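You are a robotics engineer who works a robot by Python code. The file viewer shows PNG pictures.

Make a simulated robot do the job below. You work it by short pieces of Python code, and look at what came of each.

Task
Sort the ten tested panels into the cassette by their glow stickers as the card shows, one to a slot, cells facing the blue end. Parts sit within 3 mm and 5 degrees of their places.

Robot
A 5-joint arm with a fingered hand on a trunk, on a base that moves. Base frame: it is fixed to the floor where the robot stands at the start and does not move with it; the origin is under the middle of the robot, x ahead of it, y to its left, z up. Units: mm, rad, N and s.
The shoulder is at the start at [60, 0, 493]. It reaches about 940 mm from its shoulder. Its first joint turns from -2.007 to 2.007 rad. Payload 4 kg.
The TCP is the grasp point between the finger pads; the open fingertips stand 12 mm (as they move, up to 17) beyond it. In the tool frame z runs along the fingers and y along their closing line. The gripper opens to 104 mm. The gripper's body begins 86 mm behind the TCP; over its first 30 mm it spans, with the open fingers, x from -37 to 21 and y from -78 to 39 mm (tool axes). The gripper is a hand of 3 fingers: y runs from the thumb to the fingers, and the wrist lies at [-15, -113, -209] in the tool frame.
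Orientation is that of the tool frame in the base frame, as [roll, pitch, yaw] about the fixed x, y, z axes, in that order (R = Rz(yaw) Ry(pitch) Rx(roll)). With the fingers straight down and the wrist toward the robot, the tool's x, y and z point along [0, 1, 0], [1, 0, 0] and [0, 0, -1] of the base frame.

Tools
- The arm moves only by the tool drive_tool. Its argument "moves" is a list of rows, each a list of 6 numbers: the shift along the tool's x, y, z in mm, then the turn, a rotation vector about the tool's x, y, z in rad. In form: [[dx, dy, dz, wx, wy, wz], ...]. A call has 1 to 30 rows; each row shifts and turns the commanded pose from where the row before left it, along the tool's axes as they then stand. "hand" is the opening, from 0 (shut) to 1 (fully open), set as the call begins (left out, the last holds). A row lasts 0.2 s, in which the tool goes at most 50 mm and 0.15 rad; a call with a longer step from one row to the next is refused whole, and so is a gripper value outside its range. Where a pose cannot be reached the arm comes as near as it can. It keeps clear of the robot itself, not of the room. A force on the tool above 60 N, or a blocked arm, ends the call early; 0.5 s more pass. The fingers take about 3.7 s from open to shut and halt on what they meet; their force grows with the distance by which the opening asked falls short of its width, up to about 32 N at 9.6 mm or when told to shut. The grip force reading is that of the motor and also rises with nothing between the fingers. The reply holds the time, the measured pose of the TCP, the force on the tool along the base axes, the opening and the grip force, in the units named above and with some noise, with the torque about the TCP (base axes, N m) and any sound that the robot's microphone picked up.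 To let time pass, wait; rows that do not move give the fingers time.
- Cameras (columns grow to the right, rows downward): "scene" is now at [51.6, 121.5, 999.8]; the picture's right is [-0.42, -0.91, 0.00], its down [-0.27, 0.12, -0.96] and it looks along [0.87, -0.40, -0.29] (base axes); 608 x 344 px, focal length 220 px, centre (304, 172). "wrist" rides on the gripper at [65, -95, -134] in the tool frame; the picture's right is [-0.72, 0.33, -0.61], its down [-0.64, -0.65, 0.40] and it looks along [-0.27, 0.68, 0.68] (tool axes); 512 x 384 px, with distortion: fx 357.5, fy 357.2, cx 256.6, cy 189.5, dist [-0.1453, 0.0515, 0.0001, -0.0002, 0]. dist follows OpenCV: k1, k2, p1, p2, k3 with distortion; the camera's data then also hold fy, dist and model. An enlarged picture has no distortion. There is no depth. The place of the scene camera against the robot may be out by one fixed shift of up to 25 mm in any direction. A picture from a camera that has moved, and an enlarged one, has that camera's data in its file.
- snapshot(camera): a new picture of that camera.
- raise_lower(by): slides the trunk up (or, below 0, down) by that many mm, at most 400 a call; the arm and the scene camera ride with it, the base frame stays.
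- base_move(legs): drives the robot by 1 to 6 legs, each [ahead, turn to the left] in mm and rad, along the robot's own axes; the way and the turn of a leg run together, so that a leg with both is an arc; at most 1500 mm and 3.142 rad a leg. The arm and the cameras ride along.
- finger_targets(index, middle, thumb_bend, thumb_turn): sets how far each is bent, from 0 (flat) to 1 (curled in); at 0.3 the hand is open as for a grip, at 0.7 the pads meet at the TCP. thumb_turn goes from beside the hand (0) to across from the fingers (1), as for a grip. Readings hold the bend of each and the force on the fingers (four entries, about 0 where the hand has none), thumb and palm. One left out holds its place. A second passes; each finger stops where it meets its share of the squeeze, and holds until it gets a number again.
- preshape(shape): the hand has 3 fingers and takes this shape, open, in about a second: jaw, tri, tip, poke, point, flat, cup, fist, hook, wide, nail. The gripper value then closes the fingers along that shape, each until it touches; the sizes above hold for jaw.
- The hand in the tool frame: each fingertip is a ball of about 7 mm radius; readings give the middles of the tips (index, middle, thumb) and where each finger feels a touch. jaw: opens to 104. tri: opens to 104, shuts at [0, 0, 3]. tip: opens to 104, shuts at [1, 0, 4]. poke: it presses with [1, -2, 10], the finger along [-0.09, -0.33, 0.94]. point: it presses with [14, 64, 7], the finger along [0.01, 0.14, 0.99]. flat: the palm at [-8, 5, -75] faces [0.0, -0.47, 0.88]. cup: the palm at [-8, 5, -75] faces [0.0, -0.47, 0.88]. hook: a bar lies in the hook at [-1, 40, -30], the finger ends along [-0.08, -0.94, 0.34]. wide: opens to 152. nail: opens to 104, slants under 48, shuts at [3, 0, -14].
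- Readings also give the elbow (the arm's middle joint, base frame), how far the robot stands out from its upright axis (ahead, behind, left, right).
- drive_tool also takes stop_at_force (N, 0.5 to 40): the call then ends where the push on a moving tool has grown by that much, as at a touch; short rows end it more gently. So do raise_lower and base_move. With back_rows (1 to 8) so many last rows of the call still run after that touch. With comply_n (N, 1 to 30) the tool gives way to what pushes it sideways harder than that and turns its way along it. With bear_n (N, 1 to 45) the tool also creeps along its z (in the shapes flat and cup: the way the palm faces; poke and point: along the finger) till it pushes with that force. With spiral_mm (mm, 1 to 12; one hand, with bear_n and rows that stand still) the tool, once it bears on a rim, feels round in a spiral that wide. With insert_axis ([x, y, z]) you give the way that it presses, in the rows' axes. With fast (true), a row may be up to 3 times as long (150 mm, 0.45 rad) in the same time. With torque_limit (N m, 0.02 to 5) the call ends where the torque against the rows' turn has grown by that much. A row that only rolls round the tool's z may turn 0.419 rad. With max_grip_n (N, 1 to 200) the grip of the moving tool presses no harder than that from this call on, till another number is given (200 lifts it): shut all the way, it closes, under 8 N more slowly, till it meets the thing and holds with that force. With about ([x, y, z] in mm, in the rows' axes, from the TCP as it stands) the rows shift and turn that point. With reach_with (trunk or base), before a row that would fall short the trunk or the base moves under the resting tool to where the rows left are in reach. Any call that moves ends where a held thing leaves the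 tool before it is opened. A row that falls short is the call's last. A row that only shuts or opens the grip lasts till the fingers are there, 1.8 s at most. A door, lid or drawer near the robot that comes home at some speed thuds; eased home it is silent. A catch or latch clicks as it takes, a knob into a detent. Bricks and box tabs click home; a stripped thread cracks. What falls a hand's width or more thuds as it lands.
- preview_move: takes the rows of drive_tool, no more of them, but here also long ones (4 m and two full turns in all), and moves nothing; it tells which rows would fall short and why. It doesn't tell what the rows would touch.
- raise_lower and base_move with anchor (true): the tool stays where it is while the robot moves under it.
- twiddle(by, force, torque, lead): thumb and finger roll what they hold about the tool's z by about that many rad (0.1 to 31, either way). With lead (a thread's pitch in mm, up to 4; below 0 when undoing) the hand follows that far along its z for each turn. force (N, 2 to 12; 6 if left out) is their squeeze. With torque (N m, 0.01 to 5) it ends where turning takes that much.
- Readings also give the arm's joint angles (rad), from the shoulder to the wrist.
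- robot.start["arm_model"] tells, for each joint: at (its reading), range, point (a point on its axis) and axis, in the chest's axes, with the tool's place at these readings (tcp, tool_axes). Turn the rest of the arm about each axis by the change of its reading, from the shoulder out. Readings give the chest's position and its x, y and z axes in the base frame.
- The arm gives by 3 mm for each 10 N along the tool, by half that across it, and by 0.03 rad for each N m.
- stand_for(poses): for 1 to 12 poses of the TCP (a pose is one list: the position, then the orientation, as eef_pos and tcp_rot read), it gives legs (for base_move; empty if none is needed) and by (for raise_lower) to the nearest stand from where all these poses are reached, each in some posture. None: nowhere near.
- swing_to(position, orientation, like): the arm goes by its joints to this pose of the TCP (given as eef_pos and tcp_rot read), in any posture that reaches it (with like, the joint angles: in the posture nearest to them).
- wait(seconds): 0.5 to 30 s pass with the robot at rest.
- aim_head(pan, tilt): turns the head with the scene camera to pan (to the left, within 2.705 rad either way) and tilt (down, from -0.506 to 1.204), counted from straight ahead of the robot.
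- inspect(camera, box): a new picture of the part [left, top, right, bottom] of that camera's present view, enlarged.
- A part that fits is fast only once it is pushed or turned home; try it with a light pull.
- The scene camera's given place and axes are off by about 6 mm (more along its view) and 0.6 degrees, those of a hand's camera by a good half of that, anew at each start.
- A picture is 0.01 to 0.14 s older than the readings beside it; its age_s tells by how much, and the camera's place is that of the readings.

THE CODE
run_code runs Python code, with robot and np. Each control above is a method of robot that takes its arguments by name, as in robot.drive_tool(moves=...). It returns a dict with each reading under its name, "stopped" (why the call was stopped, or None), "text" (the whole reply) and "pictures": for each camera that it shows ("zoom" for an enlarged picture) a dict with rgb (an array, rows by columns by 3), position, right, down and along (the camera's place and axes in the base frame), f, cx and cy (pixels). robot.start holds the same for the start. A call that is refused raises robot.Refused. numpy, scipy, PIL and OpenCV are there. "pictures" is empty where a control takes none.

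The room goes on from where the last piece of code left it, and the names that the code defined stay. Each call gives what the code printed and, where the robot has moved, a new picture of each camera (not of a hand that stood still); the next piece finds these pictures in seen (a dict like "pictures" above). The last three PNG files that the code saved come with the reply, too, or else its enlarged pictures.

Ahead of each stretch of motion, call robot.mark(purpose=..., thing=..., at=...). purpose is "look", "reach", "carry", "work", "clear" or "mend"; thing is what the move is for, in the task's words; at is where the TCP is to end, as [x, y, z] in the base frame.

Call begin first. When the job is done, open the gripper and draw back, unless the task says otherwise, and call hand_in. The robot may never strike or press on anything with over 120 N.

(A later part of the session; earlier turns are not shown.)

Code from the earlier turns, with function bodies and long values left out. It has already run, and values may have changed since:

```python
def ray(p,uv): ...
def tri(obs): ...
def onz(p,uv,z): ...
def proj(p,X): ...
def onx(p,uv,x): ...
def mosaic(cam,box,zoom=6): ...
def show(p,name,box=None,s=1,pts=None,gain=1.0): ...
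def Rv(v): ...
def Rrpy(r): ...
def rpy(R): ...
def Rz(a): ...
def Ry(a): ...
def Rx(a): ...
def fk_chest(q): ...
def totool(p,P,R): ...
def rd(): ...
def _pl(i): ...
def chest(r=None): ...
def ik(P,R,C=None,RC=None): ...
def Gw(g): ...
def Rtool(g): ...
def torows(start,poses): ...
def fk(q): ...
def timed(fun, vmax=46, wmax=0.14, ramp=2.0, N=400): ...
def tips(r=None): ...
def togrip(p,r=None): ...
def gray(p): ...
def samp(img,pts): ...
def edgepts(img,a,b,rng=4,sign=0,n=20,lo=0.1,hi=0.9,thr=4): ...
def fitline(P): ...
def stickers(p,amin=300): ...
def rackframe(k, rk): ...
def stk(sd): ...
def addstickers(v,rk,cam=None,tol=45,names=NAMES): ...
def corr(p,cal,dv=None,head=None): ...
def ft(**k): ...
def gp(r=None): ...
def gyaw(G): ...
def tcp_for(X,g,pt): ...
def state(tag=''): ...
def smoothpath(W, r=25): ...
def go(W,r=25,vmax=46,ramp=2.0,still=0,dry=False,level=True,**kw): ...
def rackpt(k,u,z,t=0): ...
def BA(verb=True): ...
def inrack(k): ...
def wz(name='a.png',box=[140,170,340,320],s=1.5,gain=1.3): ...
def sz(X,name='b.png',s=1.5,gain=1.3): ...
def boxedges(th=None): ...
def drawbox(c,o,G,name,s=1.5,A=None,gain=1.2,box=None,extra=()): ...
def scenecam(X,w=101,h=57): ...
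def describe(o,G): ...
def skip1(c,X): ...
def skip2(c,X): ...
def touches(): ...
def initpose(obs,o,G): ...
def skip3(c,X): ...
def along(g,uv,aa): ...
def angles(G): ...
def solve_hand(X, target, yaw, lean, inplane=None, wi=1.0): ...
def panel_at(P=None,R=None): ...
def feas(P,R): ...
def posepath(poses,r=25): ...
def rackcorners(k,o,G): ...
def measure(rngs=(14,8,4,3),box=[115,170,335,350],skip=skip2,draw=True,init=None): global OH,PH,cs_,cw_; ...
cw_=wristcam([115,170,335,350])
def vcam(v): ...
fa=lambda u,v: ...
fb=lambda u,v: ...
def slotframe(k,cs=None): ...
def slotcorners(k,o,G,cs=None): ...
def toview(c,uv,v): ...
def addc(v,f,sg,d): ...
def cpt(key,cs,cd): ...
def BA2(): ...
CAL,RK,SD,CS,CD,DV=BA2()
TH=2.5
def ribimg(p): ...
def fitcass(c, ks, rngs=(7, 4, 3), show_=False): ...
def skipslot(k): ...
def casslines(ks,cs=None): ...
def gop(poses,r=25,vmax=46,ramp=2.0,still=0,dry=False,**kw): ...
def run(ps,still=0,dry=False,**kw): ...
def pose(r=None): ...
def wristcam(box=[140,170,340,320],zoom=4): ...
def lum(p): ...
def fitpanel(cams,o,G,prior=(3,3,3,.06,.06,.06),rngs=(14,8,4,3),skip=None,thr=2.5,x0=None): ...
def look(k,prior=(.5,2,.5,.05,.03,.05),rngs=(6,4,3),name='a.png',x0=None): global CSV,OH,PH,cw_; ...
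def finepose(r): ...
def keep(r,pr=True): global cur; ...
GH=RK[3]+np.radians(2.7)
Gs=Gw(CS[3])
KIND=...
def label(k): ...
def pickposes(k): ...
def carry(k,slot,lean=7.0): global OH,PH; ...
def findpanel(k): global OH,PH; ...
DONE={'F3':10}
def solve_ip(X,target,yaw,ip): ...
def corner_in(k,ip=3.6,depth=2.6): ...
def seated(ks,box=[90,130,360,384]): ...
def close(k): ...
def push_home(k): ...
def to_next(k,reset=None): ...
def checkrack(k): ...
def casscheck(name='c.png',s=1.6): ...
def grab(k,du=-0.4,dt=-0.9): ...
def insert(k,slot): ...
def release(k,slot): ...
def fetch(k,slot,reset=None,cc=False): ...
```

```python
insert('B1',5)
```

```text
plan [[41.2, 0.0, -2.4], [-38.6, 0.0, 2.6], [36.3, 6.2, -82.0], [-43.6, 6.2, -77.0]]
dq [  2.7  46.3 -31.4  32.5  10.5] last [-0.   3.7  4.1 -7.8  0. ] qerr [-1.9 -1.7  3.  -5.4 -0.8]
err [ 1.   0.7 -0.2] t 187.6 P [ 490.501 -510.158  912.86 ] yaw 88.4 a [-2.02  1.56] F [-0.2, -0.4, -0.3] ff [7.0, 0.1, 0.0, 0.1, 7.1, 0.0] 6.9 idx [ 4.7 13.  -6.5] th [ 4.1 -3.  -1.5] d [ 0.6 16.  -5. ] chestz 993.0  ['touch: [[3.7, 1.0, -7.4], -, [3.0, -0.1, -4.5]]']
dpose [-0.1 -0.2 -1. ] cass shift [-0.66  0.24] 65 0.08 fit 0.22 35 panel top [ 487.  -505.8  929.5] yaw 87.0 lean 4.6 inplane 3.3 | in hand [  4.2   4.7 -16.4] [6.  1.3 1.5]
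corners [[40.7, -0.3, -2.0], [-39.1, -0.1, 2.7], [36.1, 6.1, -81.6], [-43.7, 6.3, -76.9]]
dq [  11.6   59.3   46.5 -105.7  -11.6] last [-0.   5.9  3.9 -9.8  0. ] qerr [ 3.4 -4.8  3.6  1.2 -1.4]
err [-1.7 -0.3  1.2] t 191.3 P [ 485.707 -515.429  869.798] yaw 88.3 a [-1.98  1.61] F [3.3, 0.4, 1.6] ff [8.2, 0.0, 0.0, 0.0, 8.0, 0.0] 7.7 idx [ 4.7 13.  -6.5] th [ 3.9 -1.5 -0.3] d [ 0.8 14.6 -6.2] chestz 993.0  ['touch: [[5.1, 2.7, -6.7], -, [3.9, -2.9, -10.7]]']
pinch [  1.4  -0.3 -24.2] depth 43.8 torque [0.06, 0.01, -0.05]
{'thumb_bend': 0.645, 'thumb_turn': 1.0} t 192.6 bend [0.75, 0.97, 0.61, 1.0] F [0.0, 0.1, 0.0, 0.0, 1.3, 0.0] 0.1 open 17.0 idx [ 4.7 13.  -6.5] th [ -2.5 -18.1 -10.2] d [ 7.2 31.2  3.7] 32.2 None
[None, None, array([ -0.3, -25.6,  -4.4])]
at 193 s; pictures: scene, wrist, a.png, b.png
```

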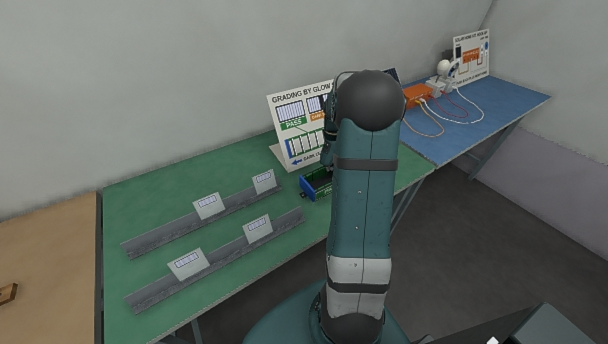

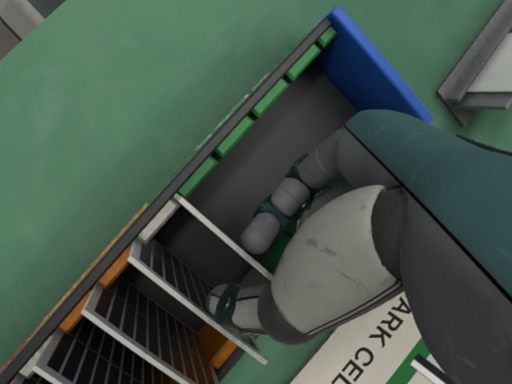

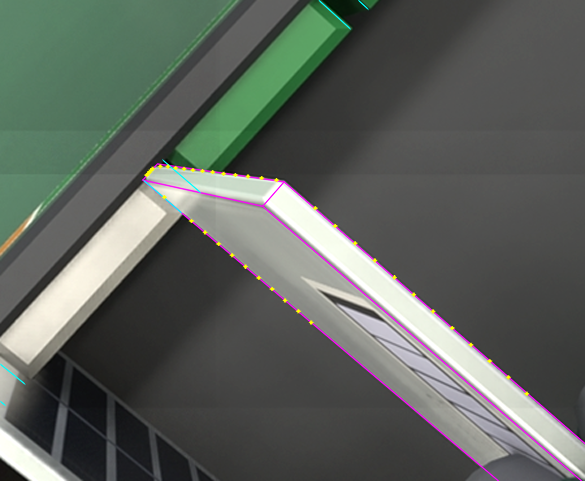

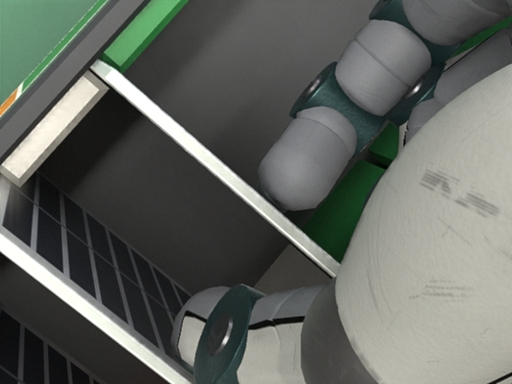

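```python
def to_next(k,reset=None):
    T=tips()
    if reset is None: reset=T[0][2]>-7.5
    P,R=pose();Rp=Rtool(GH);top=rackpt(k,1.2,0);ni=10.5 if reset else T[0][1]
    over=tcp_for(top,GH,[3.5,ni-11.4,12]);fin=tcp_for(rackpt(k,3,0),GH,[3.5,ni,-17])
    sh=float(np.clip((T[0][1]-T[2][1]-17)*0.4,1.3,4.8))
    a=P+Gs@[0,sh,-1];c=over+[0,0,40]
    if reset:
        run([feas(*p) for p in [(a,R)]+[(P+Gs@[0,sh,-h],R) for h in (8,24,36)]])
        robot.mark(purpose='reach',thing=label(k),at=fin.tolist())
        P,R=pose();f=posepath([(P,R),(P+Gs@[0,8,-30],R),(c,Rp),(over,Rp)],[28,30])
        run([feas(*p) for p in timed(f,vmax=46,ramp=3)],hand=0.0)
        ft(thumb_bend=0.6,thumb_turn=1.0)
    else:
        robot.mark(purpose='reach',thing=label(k),at=fin.tolist())
        b=P+Gs@[0,sh,-70];f=posepath([(a,R),(b,R),(c,Rp),(over,Rp)],[35,30])
        run([feas(a,R)]+[feas(*p) for p in timed(f,vmax=46,ramp=4)])
        T=tips()
        if T[0][1]-T[2][1]<23.5: ft(thumb_bend=0.62,thumb_turn=1.0)
    print(inrack(k))
def release(k,slot):
    P,R=pose();robot.mark(purpose='clear',thing='%s panel in slot %d'%(KIND[k],slot),at=(P+[0,0,36]).tolist())
    ft(thumb_bend=0.672,thumb_turn=1.0);print(touches());DONE[k]=slot
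o,G=fetch('F2',4,True,cc=True)
```

```text
dq [ -9.3 -55.  -27.4  82.5   9.3] last [  0.  -36.9 -30.9  67.7  -0. ] qerr [-2.6  0.2 -1.3  0.6  1.9]
err [1.  0.7 0.3] t 193.8 P [ 486.418 -510.441  905.706] yaw 88.4 a [-1.98  1.47] F [-0.5, -0.2, 0.8] ff [0.1, 0.1, 0.0, 0.1, 0.0, 0.1] 0.1 idx [ 4.7 13.  -6.5] th [  3.7 -18.4  -8.6] d [ 1.  31.4  2.2] chestz 993.0  []
dq [-1159.9  -153.7   253.8  -143.2  2711.9] last [-10.1  46.2  31.2 -77.3  24.9] qerr [-1.6 -1.6  1.6  6.3  1.3]
err [-1.9 -0.7  0.3] t 197.5 P [453.066  40.439 896.775] yaw -0.5 a [-0.27 -0.25] F [-0.4, -0.5, -0.1] ff [0.1, 0.0, 0.1, 0.0, 0.0, 0.0] 3.2 idx [ 4.  11.7 -8.6] th [  2.2   3.9 -16.7] d [1.8 7.8 8.1] chestz 993.0  []
{'thumb_bend': 0.6, 'thumb_turn': 1.0} t 198.8 bend [0.77, 0.97, 0.6, 1.0] F [0.1, 0.0, 0.1, 0.1, 0.1, 0.0] 0.1 open 6.7 idx [  4.1  11.3 -11. ] th [  4.  -10.9 -10.3] d [ 0.1 22.2 -0.7] 22.2 None
[array([  0.4,  11.6, -23.6]), array([ -0.7, -10.5, -23. ])]
seen shift [-1.6 -0.8  0. ] 0.21 22
dq [ -9.7  23.8  64.9 -95.1  10.1] last [ -8.6  -9.2  25.8 -16.5   8.6] qerr [ 0.6  3.4  1.  -5.6 -1.1]
err [ 0.5  0.1 -1.7] t 200.6 P [444.445  40.317 865.732] yaw -0.5 a [0.07 0.02] F [0.0, 0.2, 0.3] ff [0.1, 0.0, 0.0, 0.1, 0.0, 0.1] 0.2 idx [  4.1  11.3 -11. ] th [  1.7 -17.1  -9.2] d [ 2.4 28.4 -1.8] chestz 993.0  []
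[array([-0.2,  2.9,  7.7]), array([ -4. , -25.4,   9.5])] None
{'thumb_bend': 0.82, 'thumb_turn': 1.0} t 201.7 bend [0.76, 0.97, 0.72, 1.0] F [6.0, 0.0, 0.1, 0.1, 6.6, 0.0] 6.5 open 3.7 idx [ 4.3 12.  -8.8] th [ 3.  -5.7 -1.8] d [ 1.3 17.7 -7.1] 19.1 None
[array([ 2.6,  3.8, -7.4]), None, array([ 2.7,  0.4, -0.5])] [array([-0.3,  4.2,  8.7]), array([ -2.4, -13.4,  15.7])]
grip ok True
clearance 21.5
dq [ 1111.7    38.4  -241.6   202.8 -2678.9] last [ 15.2  31.4  10.3 -41.7 -20.4] qerr [-0.5  3.   2.2 -2.8  2.9]
err [ 0.1  0.5 -2.4] t 206.2 P [ 490.507 -479.151  922.268] yaw 89.1 a [-0.07  0.16] F [0.3, 0.4, -0.5] ff [6.8, 0.1, 0.0, 0.0, 6.6, 0.0] 6.9 idx [ 4.3 12.  -8.8] th [ 3.2 -5.  -1.9] d [ 1.1 17.  -7. ] chestz 993.0  ['touch: [[3.4, -0.3, -8.5], -, [3.0, -0.2, -1.6]]']
[array([ 3.4,  4.9, -7. ]), None, array([ 3. ,  0.8, -1.4])]
dpose [-0.1  0.4  0.8] cass shift [0.12 0.19] 74 0.25 fit 0.27 43 panel top [ 487.2 -475.8  940.5] yaw 87.4 lean 7.2 inplane 1.8 | in hand [  3.4   3.3 -18.2] [7.3 1.9 1.7]
corners [[39.4, -4.3, -12.2], [-40.6, -3.5, -9.6], [37.0, 5.8, -91.5], [-43.0, 6.5, -89.0]]
at 206 s; pictures: scene, wrist, c.png, b.png, a.png
```

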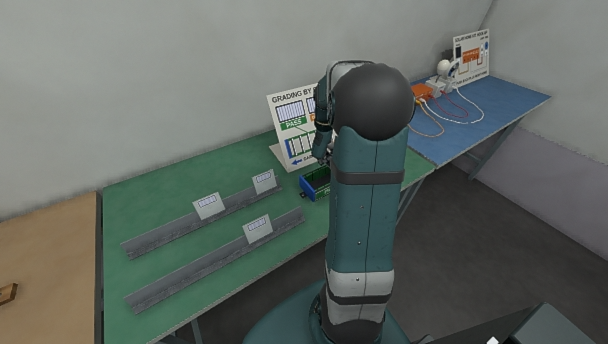

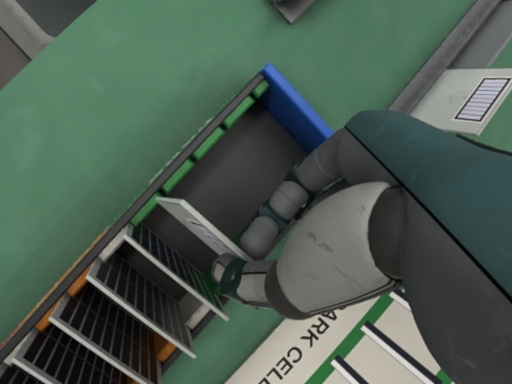

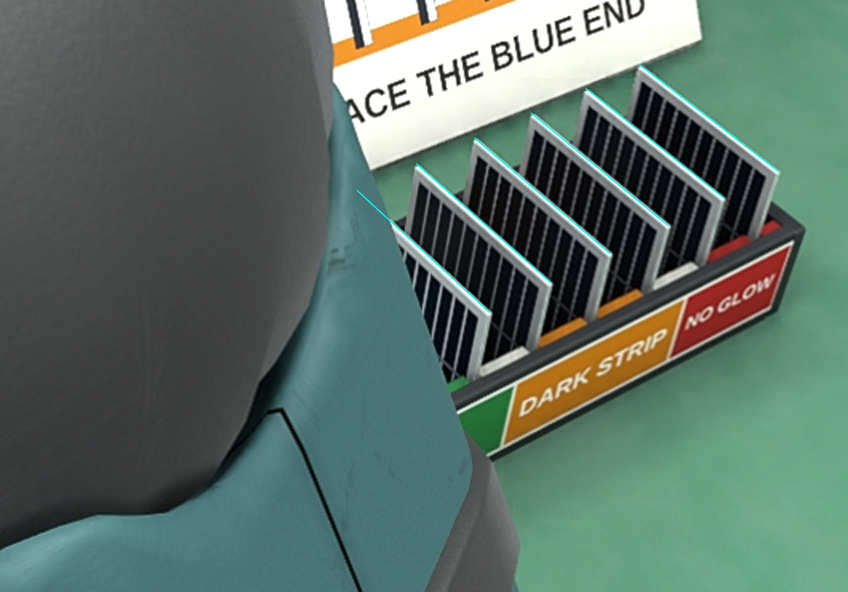

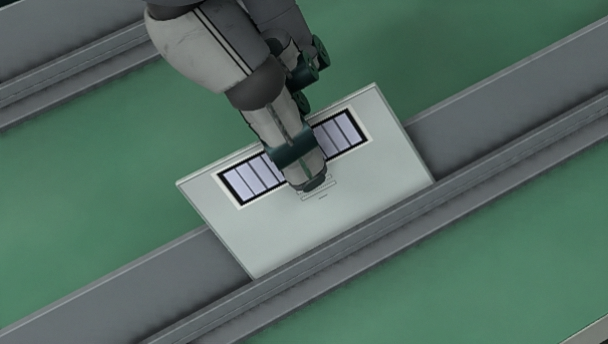

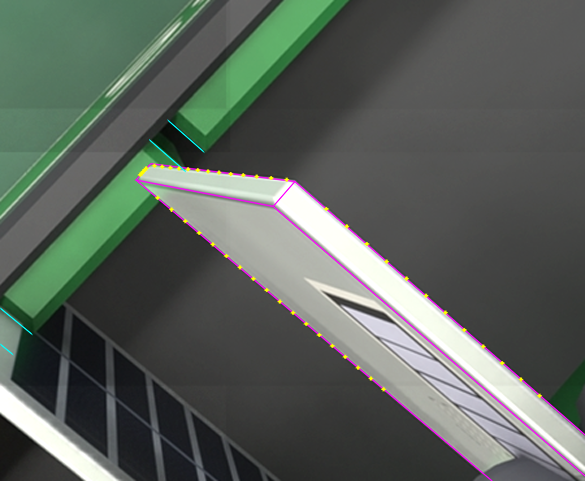

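```python
insert('F2',4)
```

```text
plan [[41.2, 0.0, -2.3], [-38.6, 0.0, 2.6], [36.3, 8.8, -81.7], [-43.5, 8.8, -76.8]]
dq [ -6.3  31.9 -11.9  13.6  16.4] last [ 0.   3.7  3.8 -7.5 -0. ] qerr [ 0.1 -1.3  3.9 -7.1 -2.6]
err [ 0.4  0.1 -0.7] t 207.6 P [ 491.096 -476.189  910.454] yaw 88.6 a [-1.48  1.05] F [0.0, -0.5, -0.7] ff [6.7, 0.0, 0.1, 0.1, 6.6, 0.1] 7.0 idx [ 4.3 12.  -8.8] th [ 3.2 -5.  -1.9] d [ 1.1 17.  -7. ] chestz 993.0  ['touch: [[3.4, -0.6, -8.3], -, [3.3, -0.5, -2.4]]']
dpose [-1.1 -0.6 -0.6] cass shift [0.47 0.07] 64 0.47 fit 0.25 33 panel top [ 488.3 -473.1  928.8] yaw 87.0 lean 6.3 inplane 3.3 | in hand [  3.4   3.3 -18.2] [7.3 1.9 1.7]
corners [[40.2, 0.0, -1.4], [-39.7, 0.2, 3.1], [35.7, 8.9, -80.8], [-44.2, 9.1, -76.3]]
dq [  17.    63.5   43.  -106.5  -17. ] last [-0.   6.2  3.7 -9.9  0. ] qerr [-1.   2.7 -5.8  6.   3.5]
err [1.2 0.6 0.4] t 211.1 P [ 488.542 -482.941  867.255] yaw 88.5 a [-1.56  1.22] F [1.2, 0.0, 0.1] ff [8.4, 0.0, 0.0, 0.1, 7.3, 0.0] 7.7 idx [ 3.9 12.3 -8.2] th [ 4.3 -4.3 -2.1] d [-0.4 16.6 -6.1] chestz 993.0  ['touch: [[6.1, 1.0, -6.5], -, [0.6, -9.5, -16.3]]']
pinch [ -1.4   0.8 -23.4] depth 44.6 torque [0.1, 0.01, -0.07]
{'thumb_bend': 0.672, 'thumb_turn': 1.0} t 212.2 bend [0.76, 0.97, 0.67, 1.0] F [0.1, 0.0, 0.0, 0.0, 0.0, 0.0] 0.1 open 9.8 idx [ 3.9 12.3 -8.2] th [  1.9 -12.8  -5.6] d [ 2.  25.1 -2.6] 25.3 None
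None
at 212 s; pictures: scene, wrist, a.png, b.png
```

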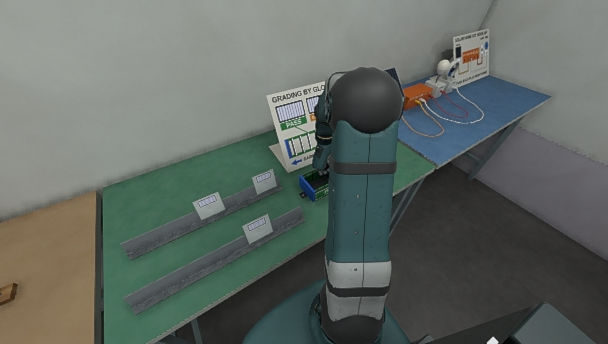

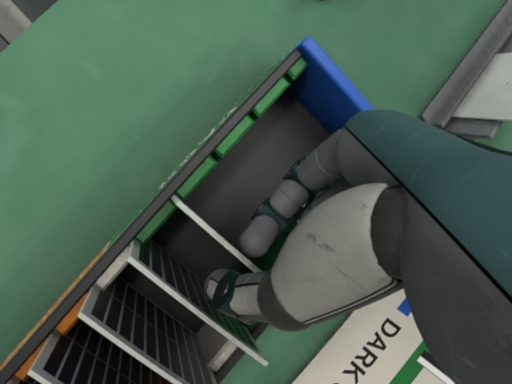

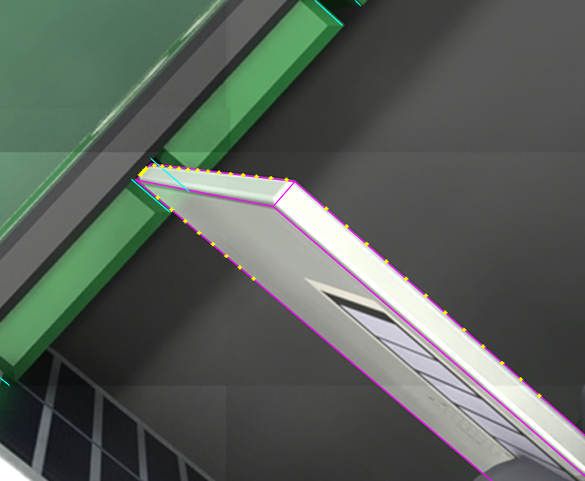

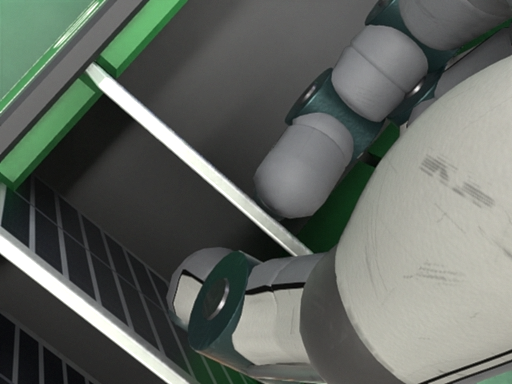

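```python
print('blue wall top',tri([(vcam('M0'),(1380+708/4,420+249/4)),(vcam('M2'),fb(408,708)),(vcam('M5'),(90+346/3,40+632/3))]))
g=togrip(wristcam([140,170,340,320]))
zz=robot.inspect(camera='wrist',box=[140,170,340,320])['pictures']['zoom'];zz['cam']='wrist';gz=togrip(corr(zz,CAL))
print('DIP pin',[onx(gz,(304,97),x).round(1) for x in (11,12.5,14)])
o,G=fetch('B3',3)
```

```text
blue wall top (array([ 445.481, -369.461,  855.918]), [0.3, 0.2, 0.4])
DIP pin [array([11. , 25.8, -1.7]), array([12.5, 25.3, -6.3]), array([ 14. ,  24.9, -10.9])]
dq [-793.   119.6 -281.2  128.4 2348.2] last [ -2.5  25.9  25.8 -51.7   8.8] qerr [-0.1  2.6 -1.9  8.6 -2.8]
err [-1.3 -0.6 -0.6] t 216.1 P [606.139 -66.368 895.858] yaw -0.4 a [-0.51 -0.21] F [0.1, -0.4, -0.1] ff [0.0, 0.0, 0.0, 0.0, 0.0, 0.0] 0.0 idx [ 3.9 12.3 -8.2] th [ -0.4 -10.6  -5.1] d [ 4.3 23.  -3.1] chestz 993.0  []
{'thumb_bend': 0.62, 'thumb_turn': 1.0} t 217.0 bend [0.76, 0.97, 0.45, 1.0] F [0.0, 0.1, 0.1, 0.0, 0.1, 0.0] 0.1 open 13.6 idx [ 3.9 12.3 -8.2] th [  0.1 -15.8  -7.9] d [ 3.8 28.2 -0.3] 28.4 None
[array([  0.1,  11.2, -19.9]), array([ -5.1, -16.8, -19.8])]
seen shift [-1.1  0.2 -0. ] 0.21 25
dq [ -2.2   6.6  77.2 -92.    5.6] last [ -2.6 -14.1  34.3 -20.2   2.6] qerr [-3.9 -5.  10.4 -7.9  0.2]
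err [-2.   1.3 -0.8] t 218.9 P [595.189 -65.365 866.691] yaw -0.3 a [ 0.15 -0.04] F [-0.1, -0.3, -0.1] ff [0.1, 0.0, 0.1, 0.0, 0.1, 0.1] 0.0 idx [ 3.9 12.3 -8.2] th [  0.1 -15.8  -7.9] d [ 3.8 28.2 -0.3] chestz 993.0  []
[array([0.7, 0.3, 9.5]), array([ -4.5, -27.7,   9.9])] None
{'thumb_bend': 0.82, 'thumb_turn': 1.0} t 219.9 bend [0.75, 0.97, 0.7, 1.0] F [5.3, 0.0, 0.0, 0.0, 5.7, 0.0] 5.4 open 2.5 idx [ 4.2 13.7 -6.3] th [ 0.8 -3.2 -1.6] d [ 3.4 16.8 -4.7] 17.8 None
[array([ 4.4,  5.3, -4.2]), None, array([ 0.3,  1.9, -0.6])] [array([ 0.6,  2.3, 10.9]), array([ -3.7, -14.4,  15.8])]
grip ok True
clearance 28.4
dq [  734.9  -259.8   218.5    46.  -2299.1] last [ 16.2  29.2  14.5 -43.7 -22.6] qerr [-0.1  4.8 -4.9  3.7  3.9]
err [ 0.7 -0.  -0.8] t 224.0 P [ 491.879 -451.412  923.581] yaw 89.0 a [-0.15  0.17] F [-0.4, 0.5, 0.2] ff [5.5, 0.0, 0.0, 0.1, 5.6, 0.1] 5.7 idx [ 4.2 13.7 -6.3] th [-0.5 -2.9 -1.9] d [ 4.7 16.6 -4.4] chestz 993.0  ['touch: [[-0.2, 1.4, -7.3], -, [0.8, 1.5, -3.9]]']
[array([-0.2,  5.5, -5. ]), None, array([ 0.8,  3.5, -2.2])]
dpose [0.2 0.4 2.3] cass shift [-0.54  0.73] 62 0.25 fit 0.16 43 panel top [ 488.8 -446.9  942.2] yaw 88.8 lean 4.1 inplane 0.8 | in hand [  3.2   4.5 -18.6] [4.3 0.7 0.2]
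corners [[38.6, -2.6, -12.8], [-41.3, 0.3, -11.6], [37.7, 3.2, -92.5], [-42.2, 6.1, -91.4]]
at 224 s; pictures: scene, wrist, b.png, a.png
```

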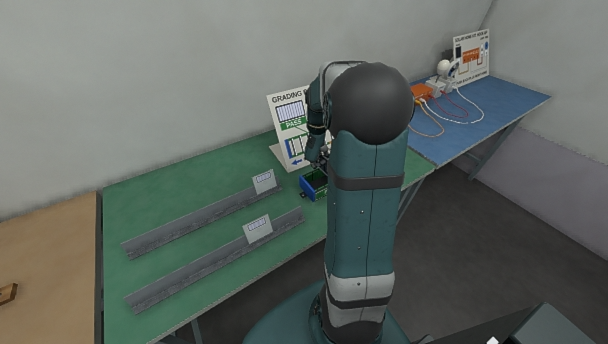

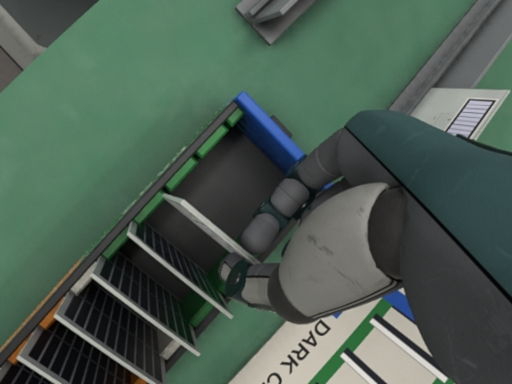

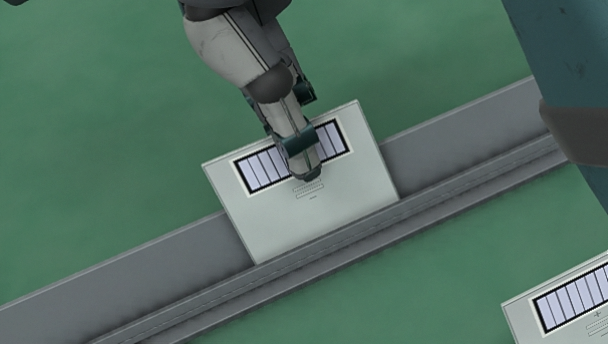

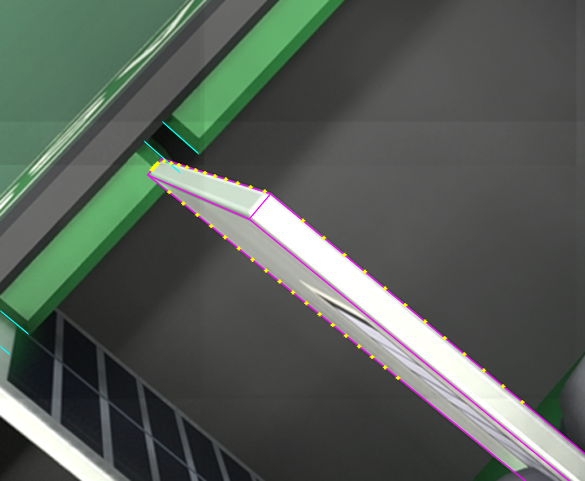

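```python
insert('B3',3)
```

```text
plan [[41.2, -0.0, -2.4], [-38.6, -0.0, 2.6], [36.3, 3.9, -82.1], [-43.6, 3.9, -77.1]]
dq [ -0.4  54.4 -38.   37.2  37.1] last [ 0.  4.  4. -8.  0.] qerr [ 2.9  2.8  1.2 -3.4 -0.6]
err [-0.6 -1.1 -1.7] t 225.5 P [ 491.584 -452.959  909.277] yaw 86.8 a [-2.84  1.71] F [0.0, -0.7, -0.2] ff [5.6, 0.0, 0.0, 0.0, 5.6, 0.0] 6.0 idx [ 4.2 13.7 -6.3] th [-0.5 -2.9 -1.9] d [ 4.7 16.6 -4.4] chestz 993.0  ['touch: [[0.2, 2.3, -7.1], -, [1.0, 1.1, -4.0]]']
dpose [ 0.3 -0.8 -0.5] cass shift [-0.08 -0.8 ] 57 0.28 fit 0.03 27 panel top [ 489.5 -448.9  928.1] yaw 86.6 lean 2.9 inplane 3.5 | in hand [  3.2   4.5 -18.6] [4.4 0.6 0.3]
corners [[41.3, 0.4, -0.7], [-38.6, 0.0, 4.3], [36.3, 4.4, -80.4], [-43.5, 4.1, -75.5]]
Traceback (most recent call last):
  File "code92", line 2, in <module>
    insert('B3',3)
    ~~~~~~^^^^^^^^
  File "code84", line 4, in insert
    assert fitpanel.inl>=28 and np.linalg.norm(cur['force'])<2.6,'check first'
           ^^^^^^^^^^^^^^^^^^^^^^^^^^^^^^^^^^^^^^^^^^^^^^^^^^^^^
AssertionError: check first
at 226 s; pictures: scene, wrist, a.png
```

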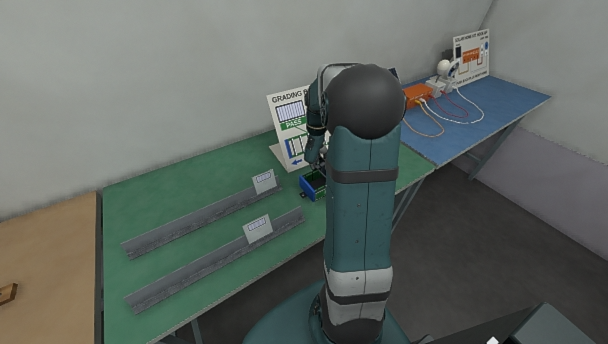

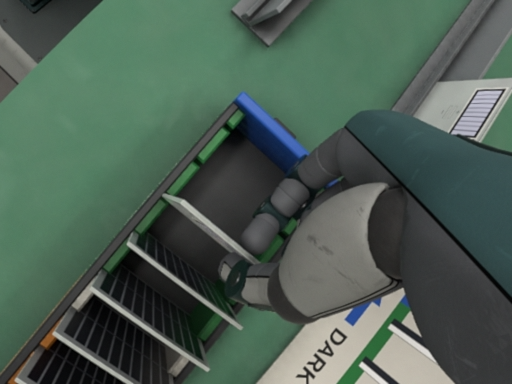

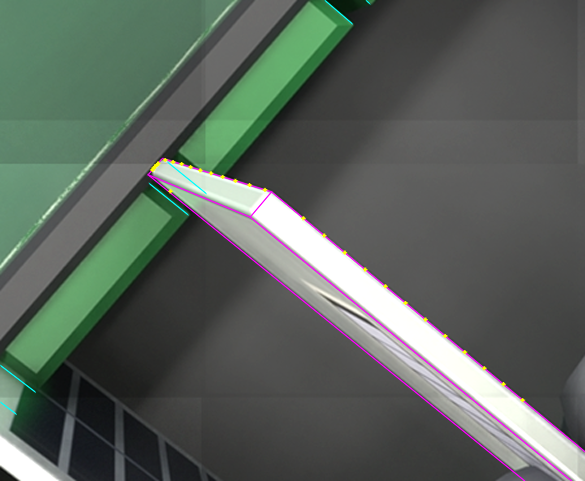

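```python
def insert(k,slot):
    o,G=corner_in(slot,depth=2.2)
    assert fitpanel.inl>=24 and np.linalg.norm(cur['force'])<2.6,'check first'
    dep=push_home(slot)
    if dep>42.5: release(k,slot)
    wz('b.png',s=1.0)
dep=push_home(3)
if dep>42.5: release('B3',3)
wz('b.png',s=1.0);
```

```text
dq [   9.3   59.4   48.3 -107.6   -9.3] last [  0.    6.4   3.8 -10.1   0. ] qerr [-4.2 -5.3  1.2  4.2  4.3]
err [0.5 2.4 2.1] t 229.0 P [ 489.295 -453.955  868.41 ] yaw 86.8 a [-2.8   1.78] F [1.0, 0.2, 0.1] ff [6.2, 0.0, 0.1, 0.0, 6.0, 0.1] 6.7 idx [ 4.2 13.7 -6.3] th [-0.5 -2.9 -1.9] d [ 4.7 16.6 -4.4] chestz 993.0  ['touch: [[0.7, 1.9, -7.2], -, [0.1, -0.3, -4.5]]']
pinch [ -0.6   2.5 -25.1] depth 42.9 torque [0.0, 0.0, 0.0]
{'thumb_bend': 0.672, 'thumb_turn': 1.0} t 230.0 bend [0.75, 0.97, 0.47, 1.0] F [0.0, 0.0, 0.1, 0.0, 0.1, 0.1] 0.1 open 7.2 idx [ 4.2 13.7 -6.3] th [ 1.4 -9.  -5.2] d [ 2.8 22.7 -1.2] 22.9 None
None
at 230 s; pictures: scene, wrist, b.png
```

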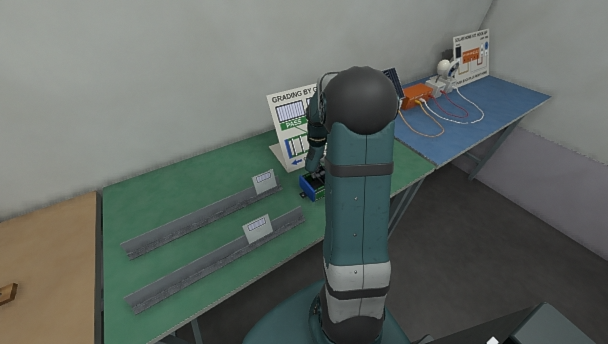

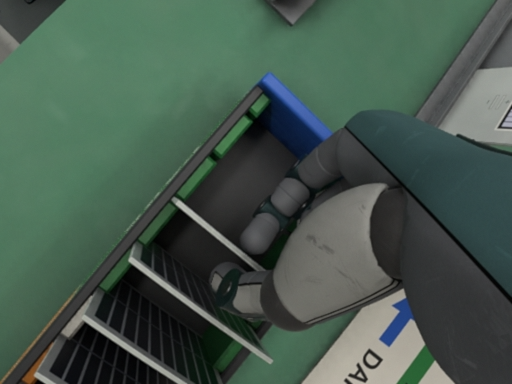

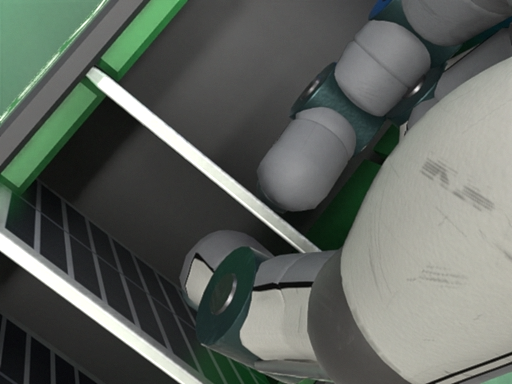

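```python
o,G=fetch('F4',2,True)
```

```text
dq [ -5.2 -54.3 -34.   88.2   5.2] last [  0.  -39.5 -30.5  70.1   0. ] qerr [ 3.6 -2.3  8.5 -6.  -6.2]
err [-2.2 -0.2 -1.6] t 231.2 P [ 487.192 -451.828  903.007] yaw 87.0 a [-2.81  1.76] F [-0.6, 0.6, -0.3] ff [0.0, 0.1, 0.1, 0.0, 0.0, 0.0] 0.0 idx [ 4.2 13.7 -6.3] th [ 1.5 -7.6 -5.1] d [ 2.7 21.3 -1.2] chestz 993.0  []
dq [-583.1 -256.4  366.1 -167.6 2110.2] last [-10.8  44.2  42.5 -86.9  36.1] qerr [ 2.8 12.7 -8.7  2.  -2.8]
err [ 2.2 -1.2 -1.9] t 234.6 P [ 446.1   -155.726  894.571] yaw -0.5 a [-0.35 -0.06] F [0.4, -0.8, -0.5] ff [0.0, 0.0, 0.1, 0.1, 0.0, 0.1] 3.0 idx [ 5.1 11.1 -8.1] th [  1.4   2.4 -16.8] d [3.7 8.7 8.7] chestz 993.0  []
{'thumb_bend': 0.6, 'thumb_turn': 1.0} t 235.9 bend [0.77, 0.97, 0.6, 1.0] F [0.0, 0.1, 0.0, 0.0, 0.0, 0.0] 0.1 open 4.6 idx [  5.3   9.9 -11. ] th [ 5.9 -9.6 -9.2] d [-0.6 19.5 -1.7] 19.6 None
[array([  1.1,  14.1, -21.3]), array([  0.8,  -5.3, -19.7])]
seen shift [-0.5  0.5 -0. ] 0.21 23
dq [ -2.1  18.2  72.  -95.1   2.6] last [ -0.8 -10.6  24.9 -14.3   0.8] qerr [ -0.4  -6.1   7.4 -10.2  -0.4]
err [-0.3 -0.1 -0.2] t 238.5 P [ 433.928 -155.53   867.256] yaw -0.5 a [ 0.51 -0.03] F [0.3, 0.1, 0.3] ff [0.0, 0.1, 0.1, 0.1, 0.0, 0.0] 0.1 idx [  5.3   9.9 -11. ] th [  3.4 -16.7  -9.8] d [ 1.9 26.5 -1.2] chestz 993.0  []
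[array([0.8, 1.9, 6.2]), array([ -2.4, -24.5,   7.6])] None
{'thumb_bend': 0.82, 'thumb_turn': 1.0} t 239.7 bend [0.76, 0.97, 0.71, 1.0] F [6.1, 0.0, 0.0, 0.0, 6.6, 0.1] 6.3 open 3.6 idx [ 4.7 11.5 -8.8] th [ 3.6 -5.3 -3.1] d [ 1.1 16.8 -5.7] 17.8 None
[array([ 4.9,  4.2, -7.1]), None, array([ 2.5, -0.1, -1.5])] [array([1.5, 2.8, 6.1]), array([ -0.4, -13.9,  12. ])]
grip ok True
clearance 99
dq [  516.5   138.4  -370.2   240.1 -2084.5] last [ 19.1  31.8  13.5 -45.2 -33.7] qerr [ 0.4  4.2 -2.9  1.2  0.1]
err [ 0.5 -0.4 -1.1] t 243.7 P [ 492.969 -419.709  925.716] yaw 89.2 a [-0.12  0.1 ] F [-0.1, 0.4, 0.1] ff [6.9, 0.1, 0.0, 0.0, 6.9, 0.0] 7.1 idx [ 4.7 11.5 -8.8] th [ 4.2 -4.2 -1.9] d [ 0.5 15.7 -6.9] chestz 993.0  ['touch: [[3.7, -1.2, -8.5], -, [2.8, -3.1, -6.7]]']
[array([ 3.7,  4.2, -7.5]), None, array([ 2.8,  1.6, -7.2])]
dpose [-0.6  1.7 -0.1] cass shift [0.51 1.19] 43 0.21 fit 0.03 47 panel top [ 489.6 -417.4  941.9] yaw 88.2 lean 4.2 inplane 3.7 | in hand [  3.4   2.3 -16.2] [4.2 3.6 1. ]
corners [[42.4, -3.2, -14.6], [-37.4, -1.3, -9.5], [37.4, 2.8, -94.3], [-42.4, 4.7, -89.1]]
at 244 s; pictures: scene, wrist, b.png, a.png
```

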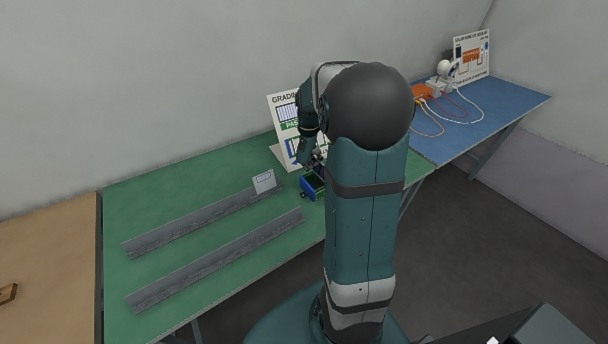

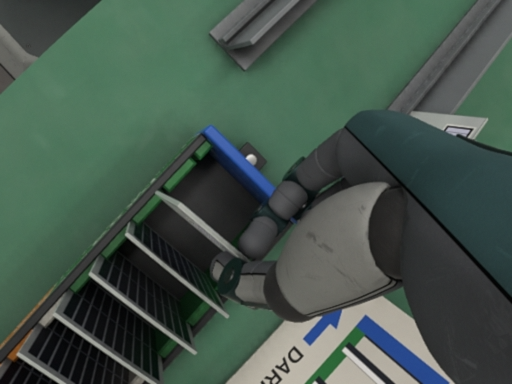

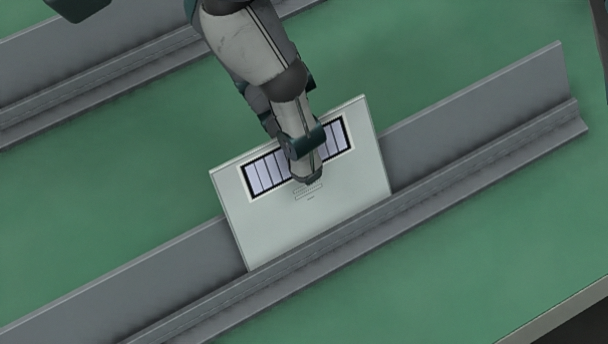

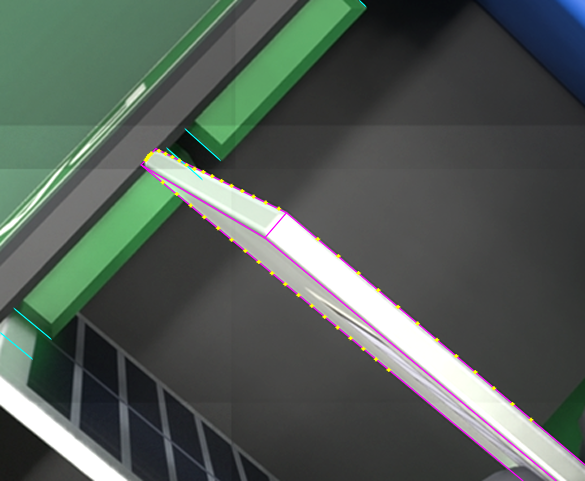

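```python
insert('F4',2)
```

```text
plan [[41.2, 0.0, -2.8], [-38.6, 0.0, 2.2], [36.3, 6.0, -82.4], [-43.6, 6.0, -77.4]]
dq [ -5.9  16.4  14.1 -33.4  29.6] last [ 0.  4.  4. -8.  0.] qerr [-1.7  3.8 -5.4  2.5 -2.5]
err [ 1.8  0.3 -0. ] t 245.1 P [ 496.065 -417.327  913.941] yaw 88.1 a [-0.01  0.08] F [0.0, 0.1, 0.3] ff [6.8, 0.0, 0.0, 0.1, 6.8, 0.0] 6.4 idx [ 4.7 11.5 -8.8] th [ 4.2 -4.2 -1.9] d [ 0.5 15.7 -6.9] chestz 993.0  ['touch: [[3.9, -1.0, -8.1], -, [2.6, -2.8, -5.8]]']
dpose [ 0.4 -0.1 -1.1] cass shift [-0.36  0.6 ] 35 0.23 fit 0.09 47 panel top [ 492.8 -414.9  930.1] yaw 87.1 lean 4.2 inplane 3.6 | in hand [  3.4   2.3 -16.2] [4.2 3.7 1. ]
corners [[40.3, 0.9, -2.8], [-39.5, 1.2, 2.3], [35.3, 6.8, -82.4], [-44.5, 7.1, -77.3]]
dq [  14.9   64.8   53.  -117.8  -14.9] last [ -0.    6.6   3.8 -10.4   0. ] qerr [ 2.2 -5.   5.7 -1.6 -0. ]
err [-1.6  0.2  0.4] t 248.7 P [ 490.528 -422.898  869.477] yaw 88.0 a [0.02 0.03] F [1.7, 0.9, -0.4] ff [8.0, 0.0, 0.0, 0.0, 7.3, 0.1] 7.9 idx [ 4.7 11.5 -8.8] th [ 4.2 -4.2 -1.9] d [ 0.5 15.7 -6.9] chestz 993.0  ['touch: [[5.7, -1.1, -7.9], -, [2.5, -5.9, -9.7]]']
pinch [  1.3   0.2 -23.5] depth 44.5 torque [0.04, -0.01, -0.04]
{'thumb_bend': 0.672, 'thumb_turn': 1.0} t 249.9 bend [0.76, 0.97, 0.47, 1.0] F [0.0, 0.0, 0.0, 0.1, 0.0, 0.0] 0.0 open 6.3 idx [ 4.7 11.5 -8.8] th [ 3.  -8.7 -5.1] d [ 1.7 20.2 -3.8] 20.7 None
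None
at 250 s; pictures: scene, wrist, a.png, b.png
```

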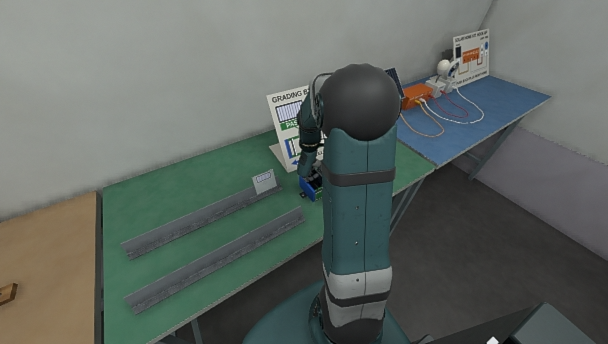

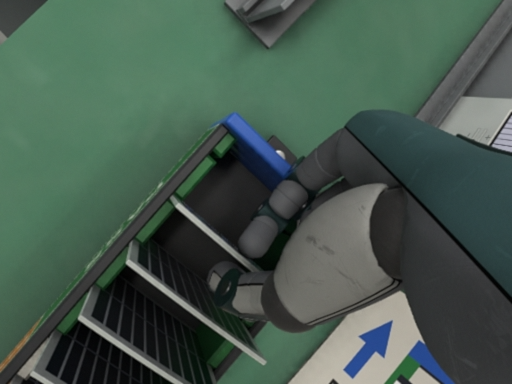

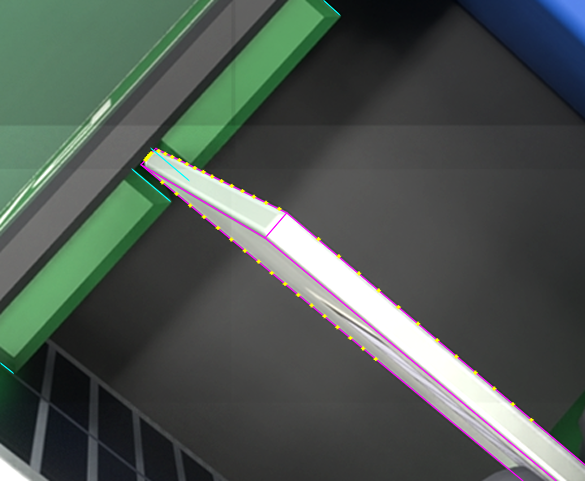

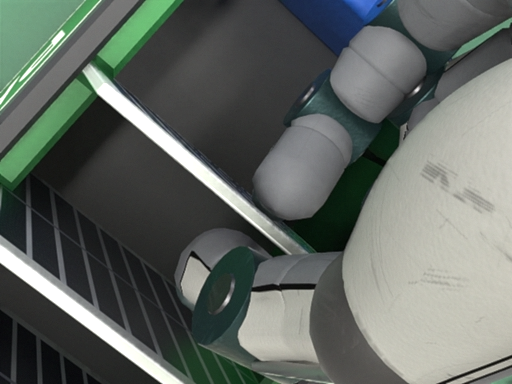

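```python
o,G=fetch('B5',1)
```

```text
dq [-304.9  179.4 -362.9  183.8 1850.3] last [ -1.8  25.7  25.2 -50.9  14.1] qerr [-0.2  4.2 -0.7 -2.   4.8]
err [ 0.5 -0.  -2. ] t 253.9 P [ 597.629 -261.533  894.518] yaw -0.8 a [-0.1  -0.04] F [0.1, -0.5, -0.5] ff [0.0, 0.0, 0.1, 0.1, 0.0, 0.0] 0.0 idx [ 4.7 11.5 -8.8] th [ 2.5 -8.5 -4.8] d [ 2.2 20.1 -4. ] chestz 993.0  []
{'thumb_bend': 0.62, 'thumb_turn': 1.0} t 254.8 bend [0.76, 0.97, 0.49, 1.0] F [0.0, 0.0, 0.0, 0.0, 0.1, 0.1] 0.0 open 11.3 idx [ 4.7 11.5 -8.8] th [  2.1 -14.6  -8.5] d [ 2.6 26.2 -0.3] 26.3 None
[array([  1.6,  12.8, -19.1]), array([ -2.1, -13.2, -18.8])]
seen shift [-0.2 -1.3  0. ] 0.22 24
dq [  5.2   7.2  73.2 -81.6  -9.1] last [  2.7 -14.6  37.9 -23.3  -2.7] qerr [ 1.8 -2.3 -0.9  3.4 -5.7]
err [-0.5 -1.4  1.5] t 256.5 P [ 586.406 -263.709  868.962] yaw -0.3 a [-0.02 -0.09] F [0.1, 0.8, -0.4] ff [0.0, 0.1, 0.0, 0.0, 0.1, 0.0] 0.1 idx [ 4.7 11.5 -8.8] th [  2.1 -14.6  -8.5] d [ 2.6 26.2 -0.3] chestz 993.0  []
[array([-1. ,  1.9,  6.7]), array([ -5. , -24.1,   7. ])] None
{'thumb_bend': 0.82, 'thumb_turn': 1.0} t 257.7 bend [0.75, 0.97, 0.72, 1.0] F [5.9, 0.1, 0.1, 0.0, 6.3, 0.1] 5.9 open 2.4 idx [ 4.2 13.8 -5.9] th [ 4.6 -3.9 -2.2] d [-0.4 17.7 -3.7] 18.1 None
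[array([ 4.8,  4.5, -4.5]), None, array([ 2.8,  1.8, -0.5])] [array([-1.1,  4.7,  8.8]), array([ -1.6, -12.9,  12.5])]
grip ok False
Traceback (most recent call last):
  File "code96", line 2, in <module>
    o,G=fetch('B5',1)
        ~~~~~^^^^^^^^
  File "code87", line 8, in fetch
    assert grab(k),'grip'
           ~~~~^^^
AssertionError: grip
at 258 s; pictures: scene, wrist, a.png
```

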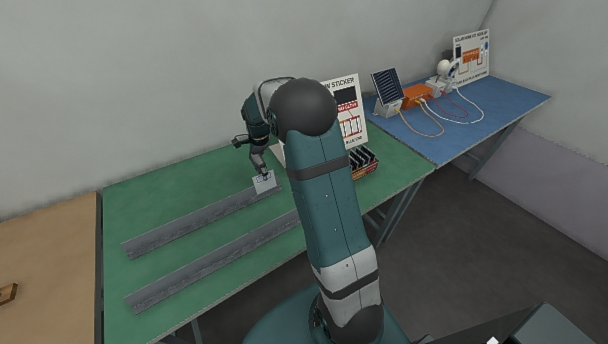

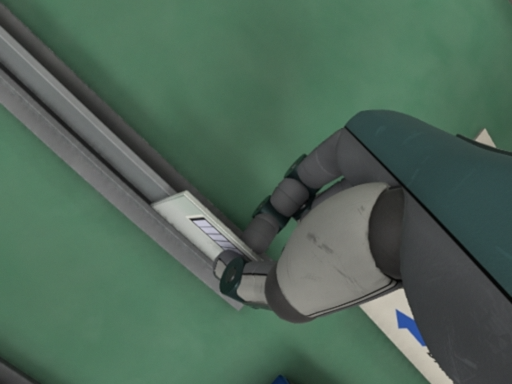

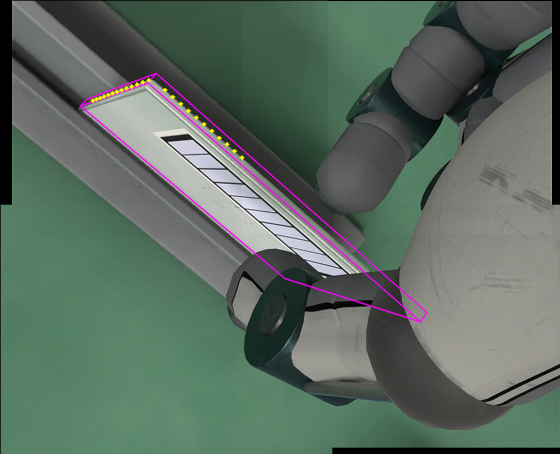

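```python
z=sz(rackpt('B5',-10,-25),'b.png',s=1)
carry('B5',1,lean=5);o,G=findpanel(1)
```

```text
clearance 99
dq [  224.5  -296.4   259.1    36.9 -1787.1] last [ 20.8  23.3  24.3 -47.7 -47. ] qerr [-1.   0.7  2.4 -4.3  4.5]
err [ 0.2  0.2 -1.2] t 261.8 P [ 496.506 -390.37   926.311] yaw 89.0 a [ 0.04 -0.07] F [0.0, -0.4, 0.1] ff [6.4, 0.0, 0.0, 0.0, 6.4, 0.0] 6.1 idx [ 4.2 13.8 -5.9] th [ 3.8 -2.9 -1.3] d [ 0.4 16.7 -4.6] chestz 993.0  ['touch: [[4.5, 2.6, -7.9], -, [3.7, 0.8, -6.1]]']
[array([ 4.5,  6.8, -4.7]), None, array([ 3.7,  4.3, -4.4])]
dpose [-0.7 -0.7 -0.2] cass shift [0.43 0.09] 20 0.0 fit 0.19 45 panel top [ 492.6 -386.   941.7] yaw 87.3 lean 4.1 inplane 2.1 | in hand [  4.    4.3 -15.4] [4.  2.2 1.7]
corners [[39.3, 0.3, -13.2], [-40.7, 1.0, -10.3], [36.4, 6.0, -92.9], [-43.5, 6.7, -90.0]]
at 262 s; pictures: scene, wrist, b.png, a.png
```

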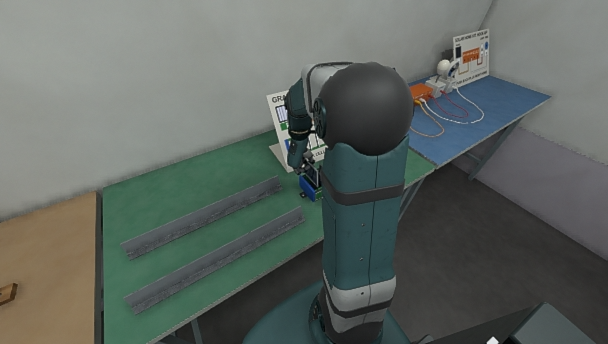

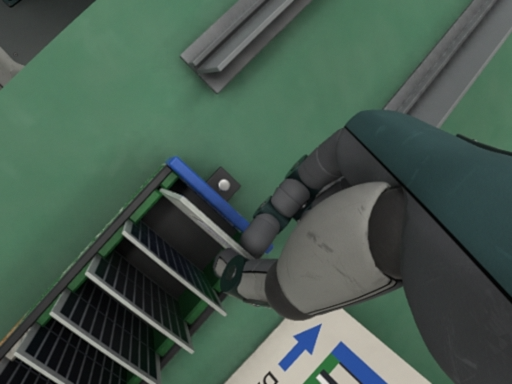

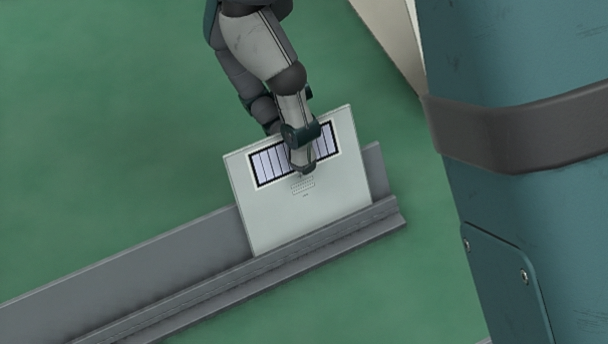

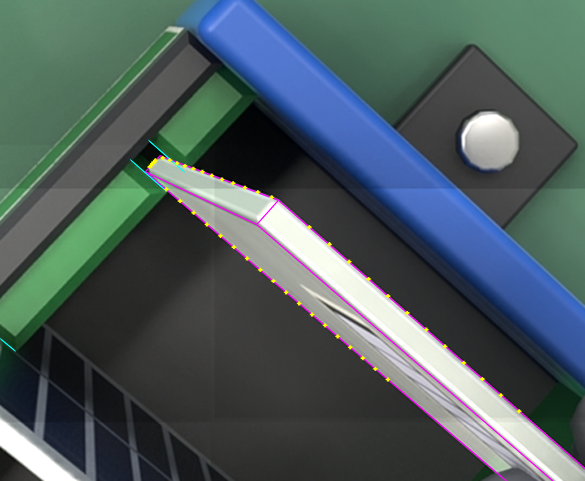

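```python
o,G=corner_in(1,depth=2.2);print(slotcorners(1,o,G))
u,v=proj(cw_,o+G@[40,TH/2,80])[0]
drawbox(cw_,None,None,'b.png',s=4,box=[u-70,v-70,u+80,v+70],extra=casslines([1],CSV),gain=1.8)
```

```text
plan [[41.2, 0.0, -2.8], [-38.6, 0.0, 2.2], [36.2, 4.8, -82.5], [-43.6, 4.8, -77.5]]
dq [  3.8  34.4 -10.    3.9   5.9] last [-0.   3.9  3.9 -7.8  0. ] qerr [ 0.3 -2.7  2.9 -1.5 -4.2]
err [-0.4  0.2  0.3] t 263.2 P [ 495.698 -391.542  914.928] yaw 88.7 a [-1.34  0.63] F [-0.2, -0.5, -0.3] ff [6.3, 0.1, 0.1, 0.0, 6.3, 0.2] 6.1 idx [ 4.2 13.8 -5.9] th [ 3.8 -2.9 -1.3] d [ 0.4 16.7 -4.6] chestz 993.0  ['touch: [[3.9, 1.4, -7.4], -, [2.7, 0.4, -6.8]]']
dpose [-0.3  0.3  1.2] cass shift [0.3  0.04] 19 0.02 fit 0.2 45 panel top [ 492.1 -387.3  930.4] yaw 87.1 lean 3.4 inplane 3.4 | in hand [  4.1   4.3 -15.4] [4.  2.1 1.7]
corners [[41.6, 0.1, -2.9], [-38.3, 0.4, 1.8], [36.9, 4.9, -82.6], [-43.0, 5.3, -77.9]]
[[41.9, 0.1, -2.9], [-38.0, 0.5, 1.8], [37.2, 4.9, -82.6], [-42.7, 5.3, -77.9]]
at 263 s; pictures: scene, wrist, a.png, b.png
```

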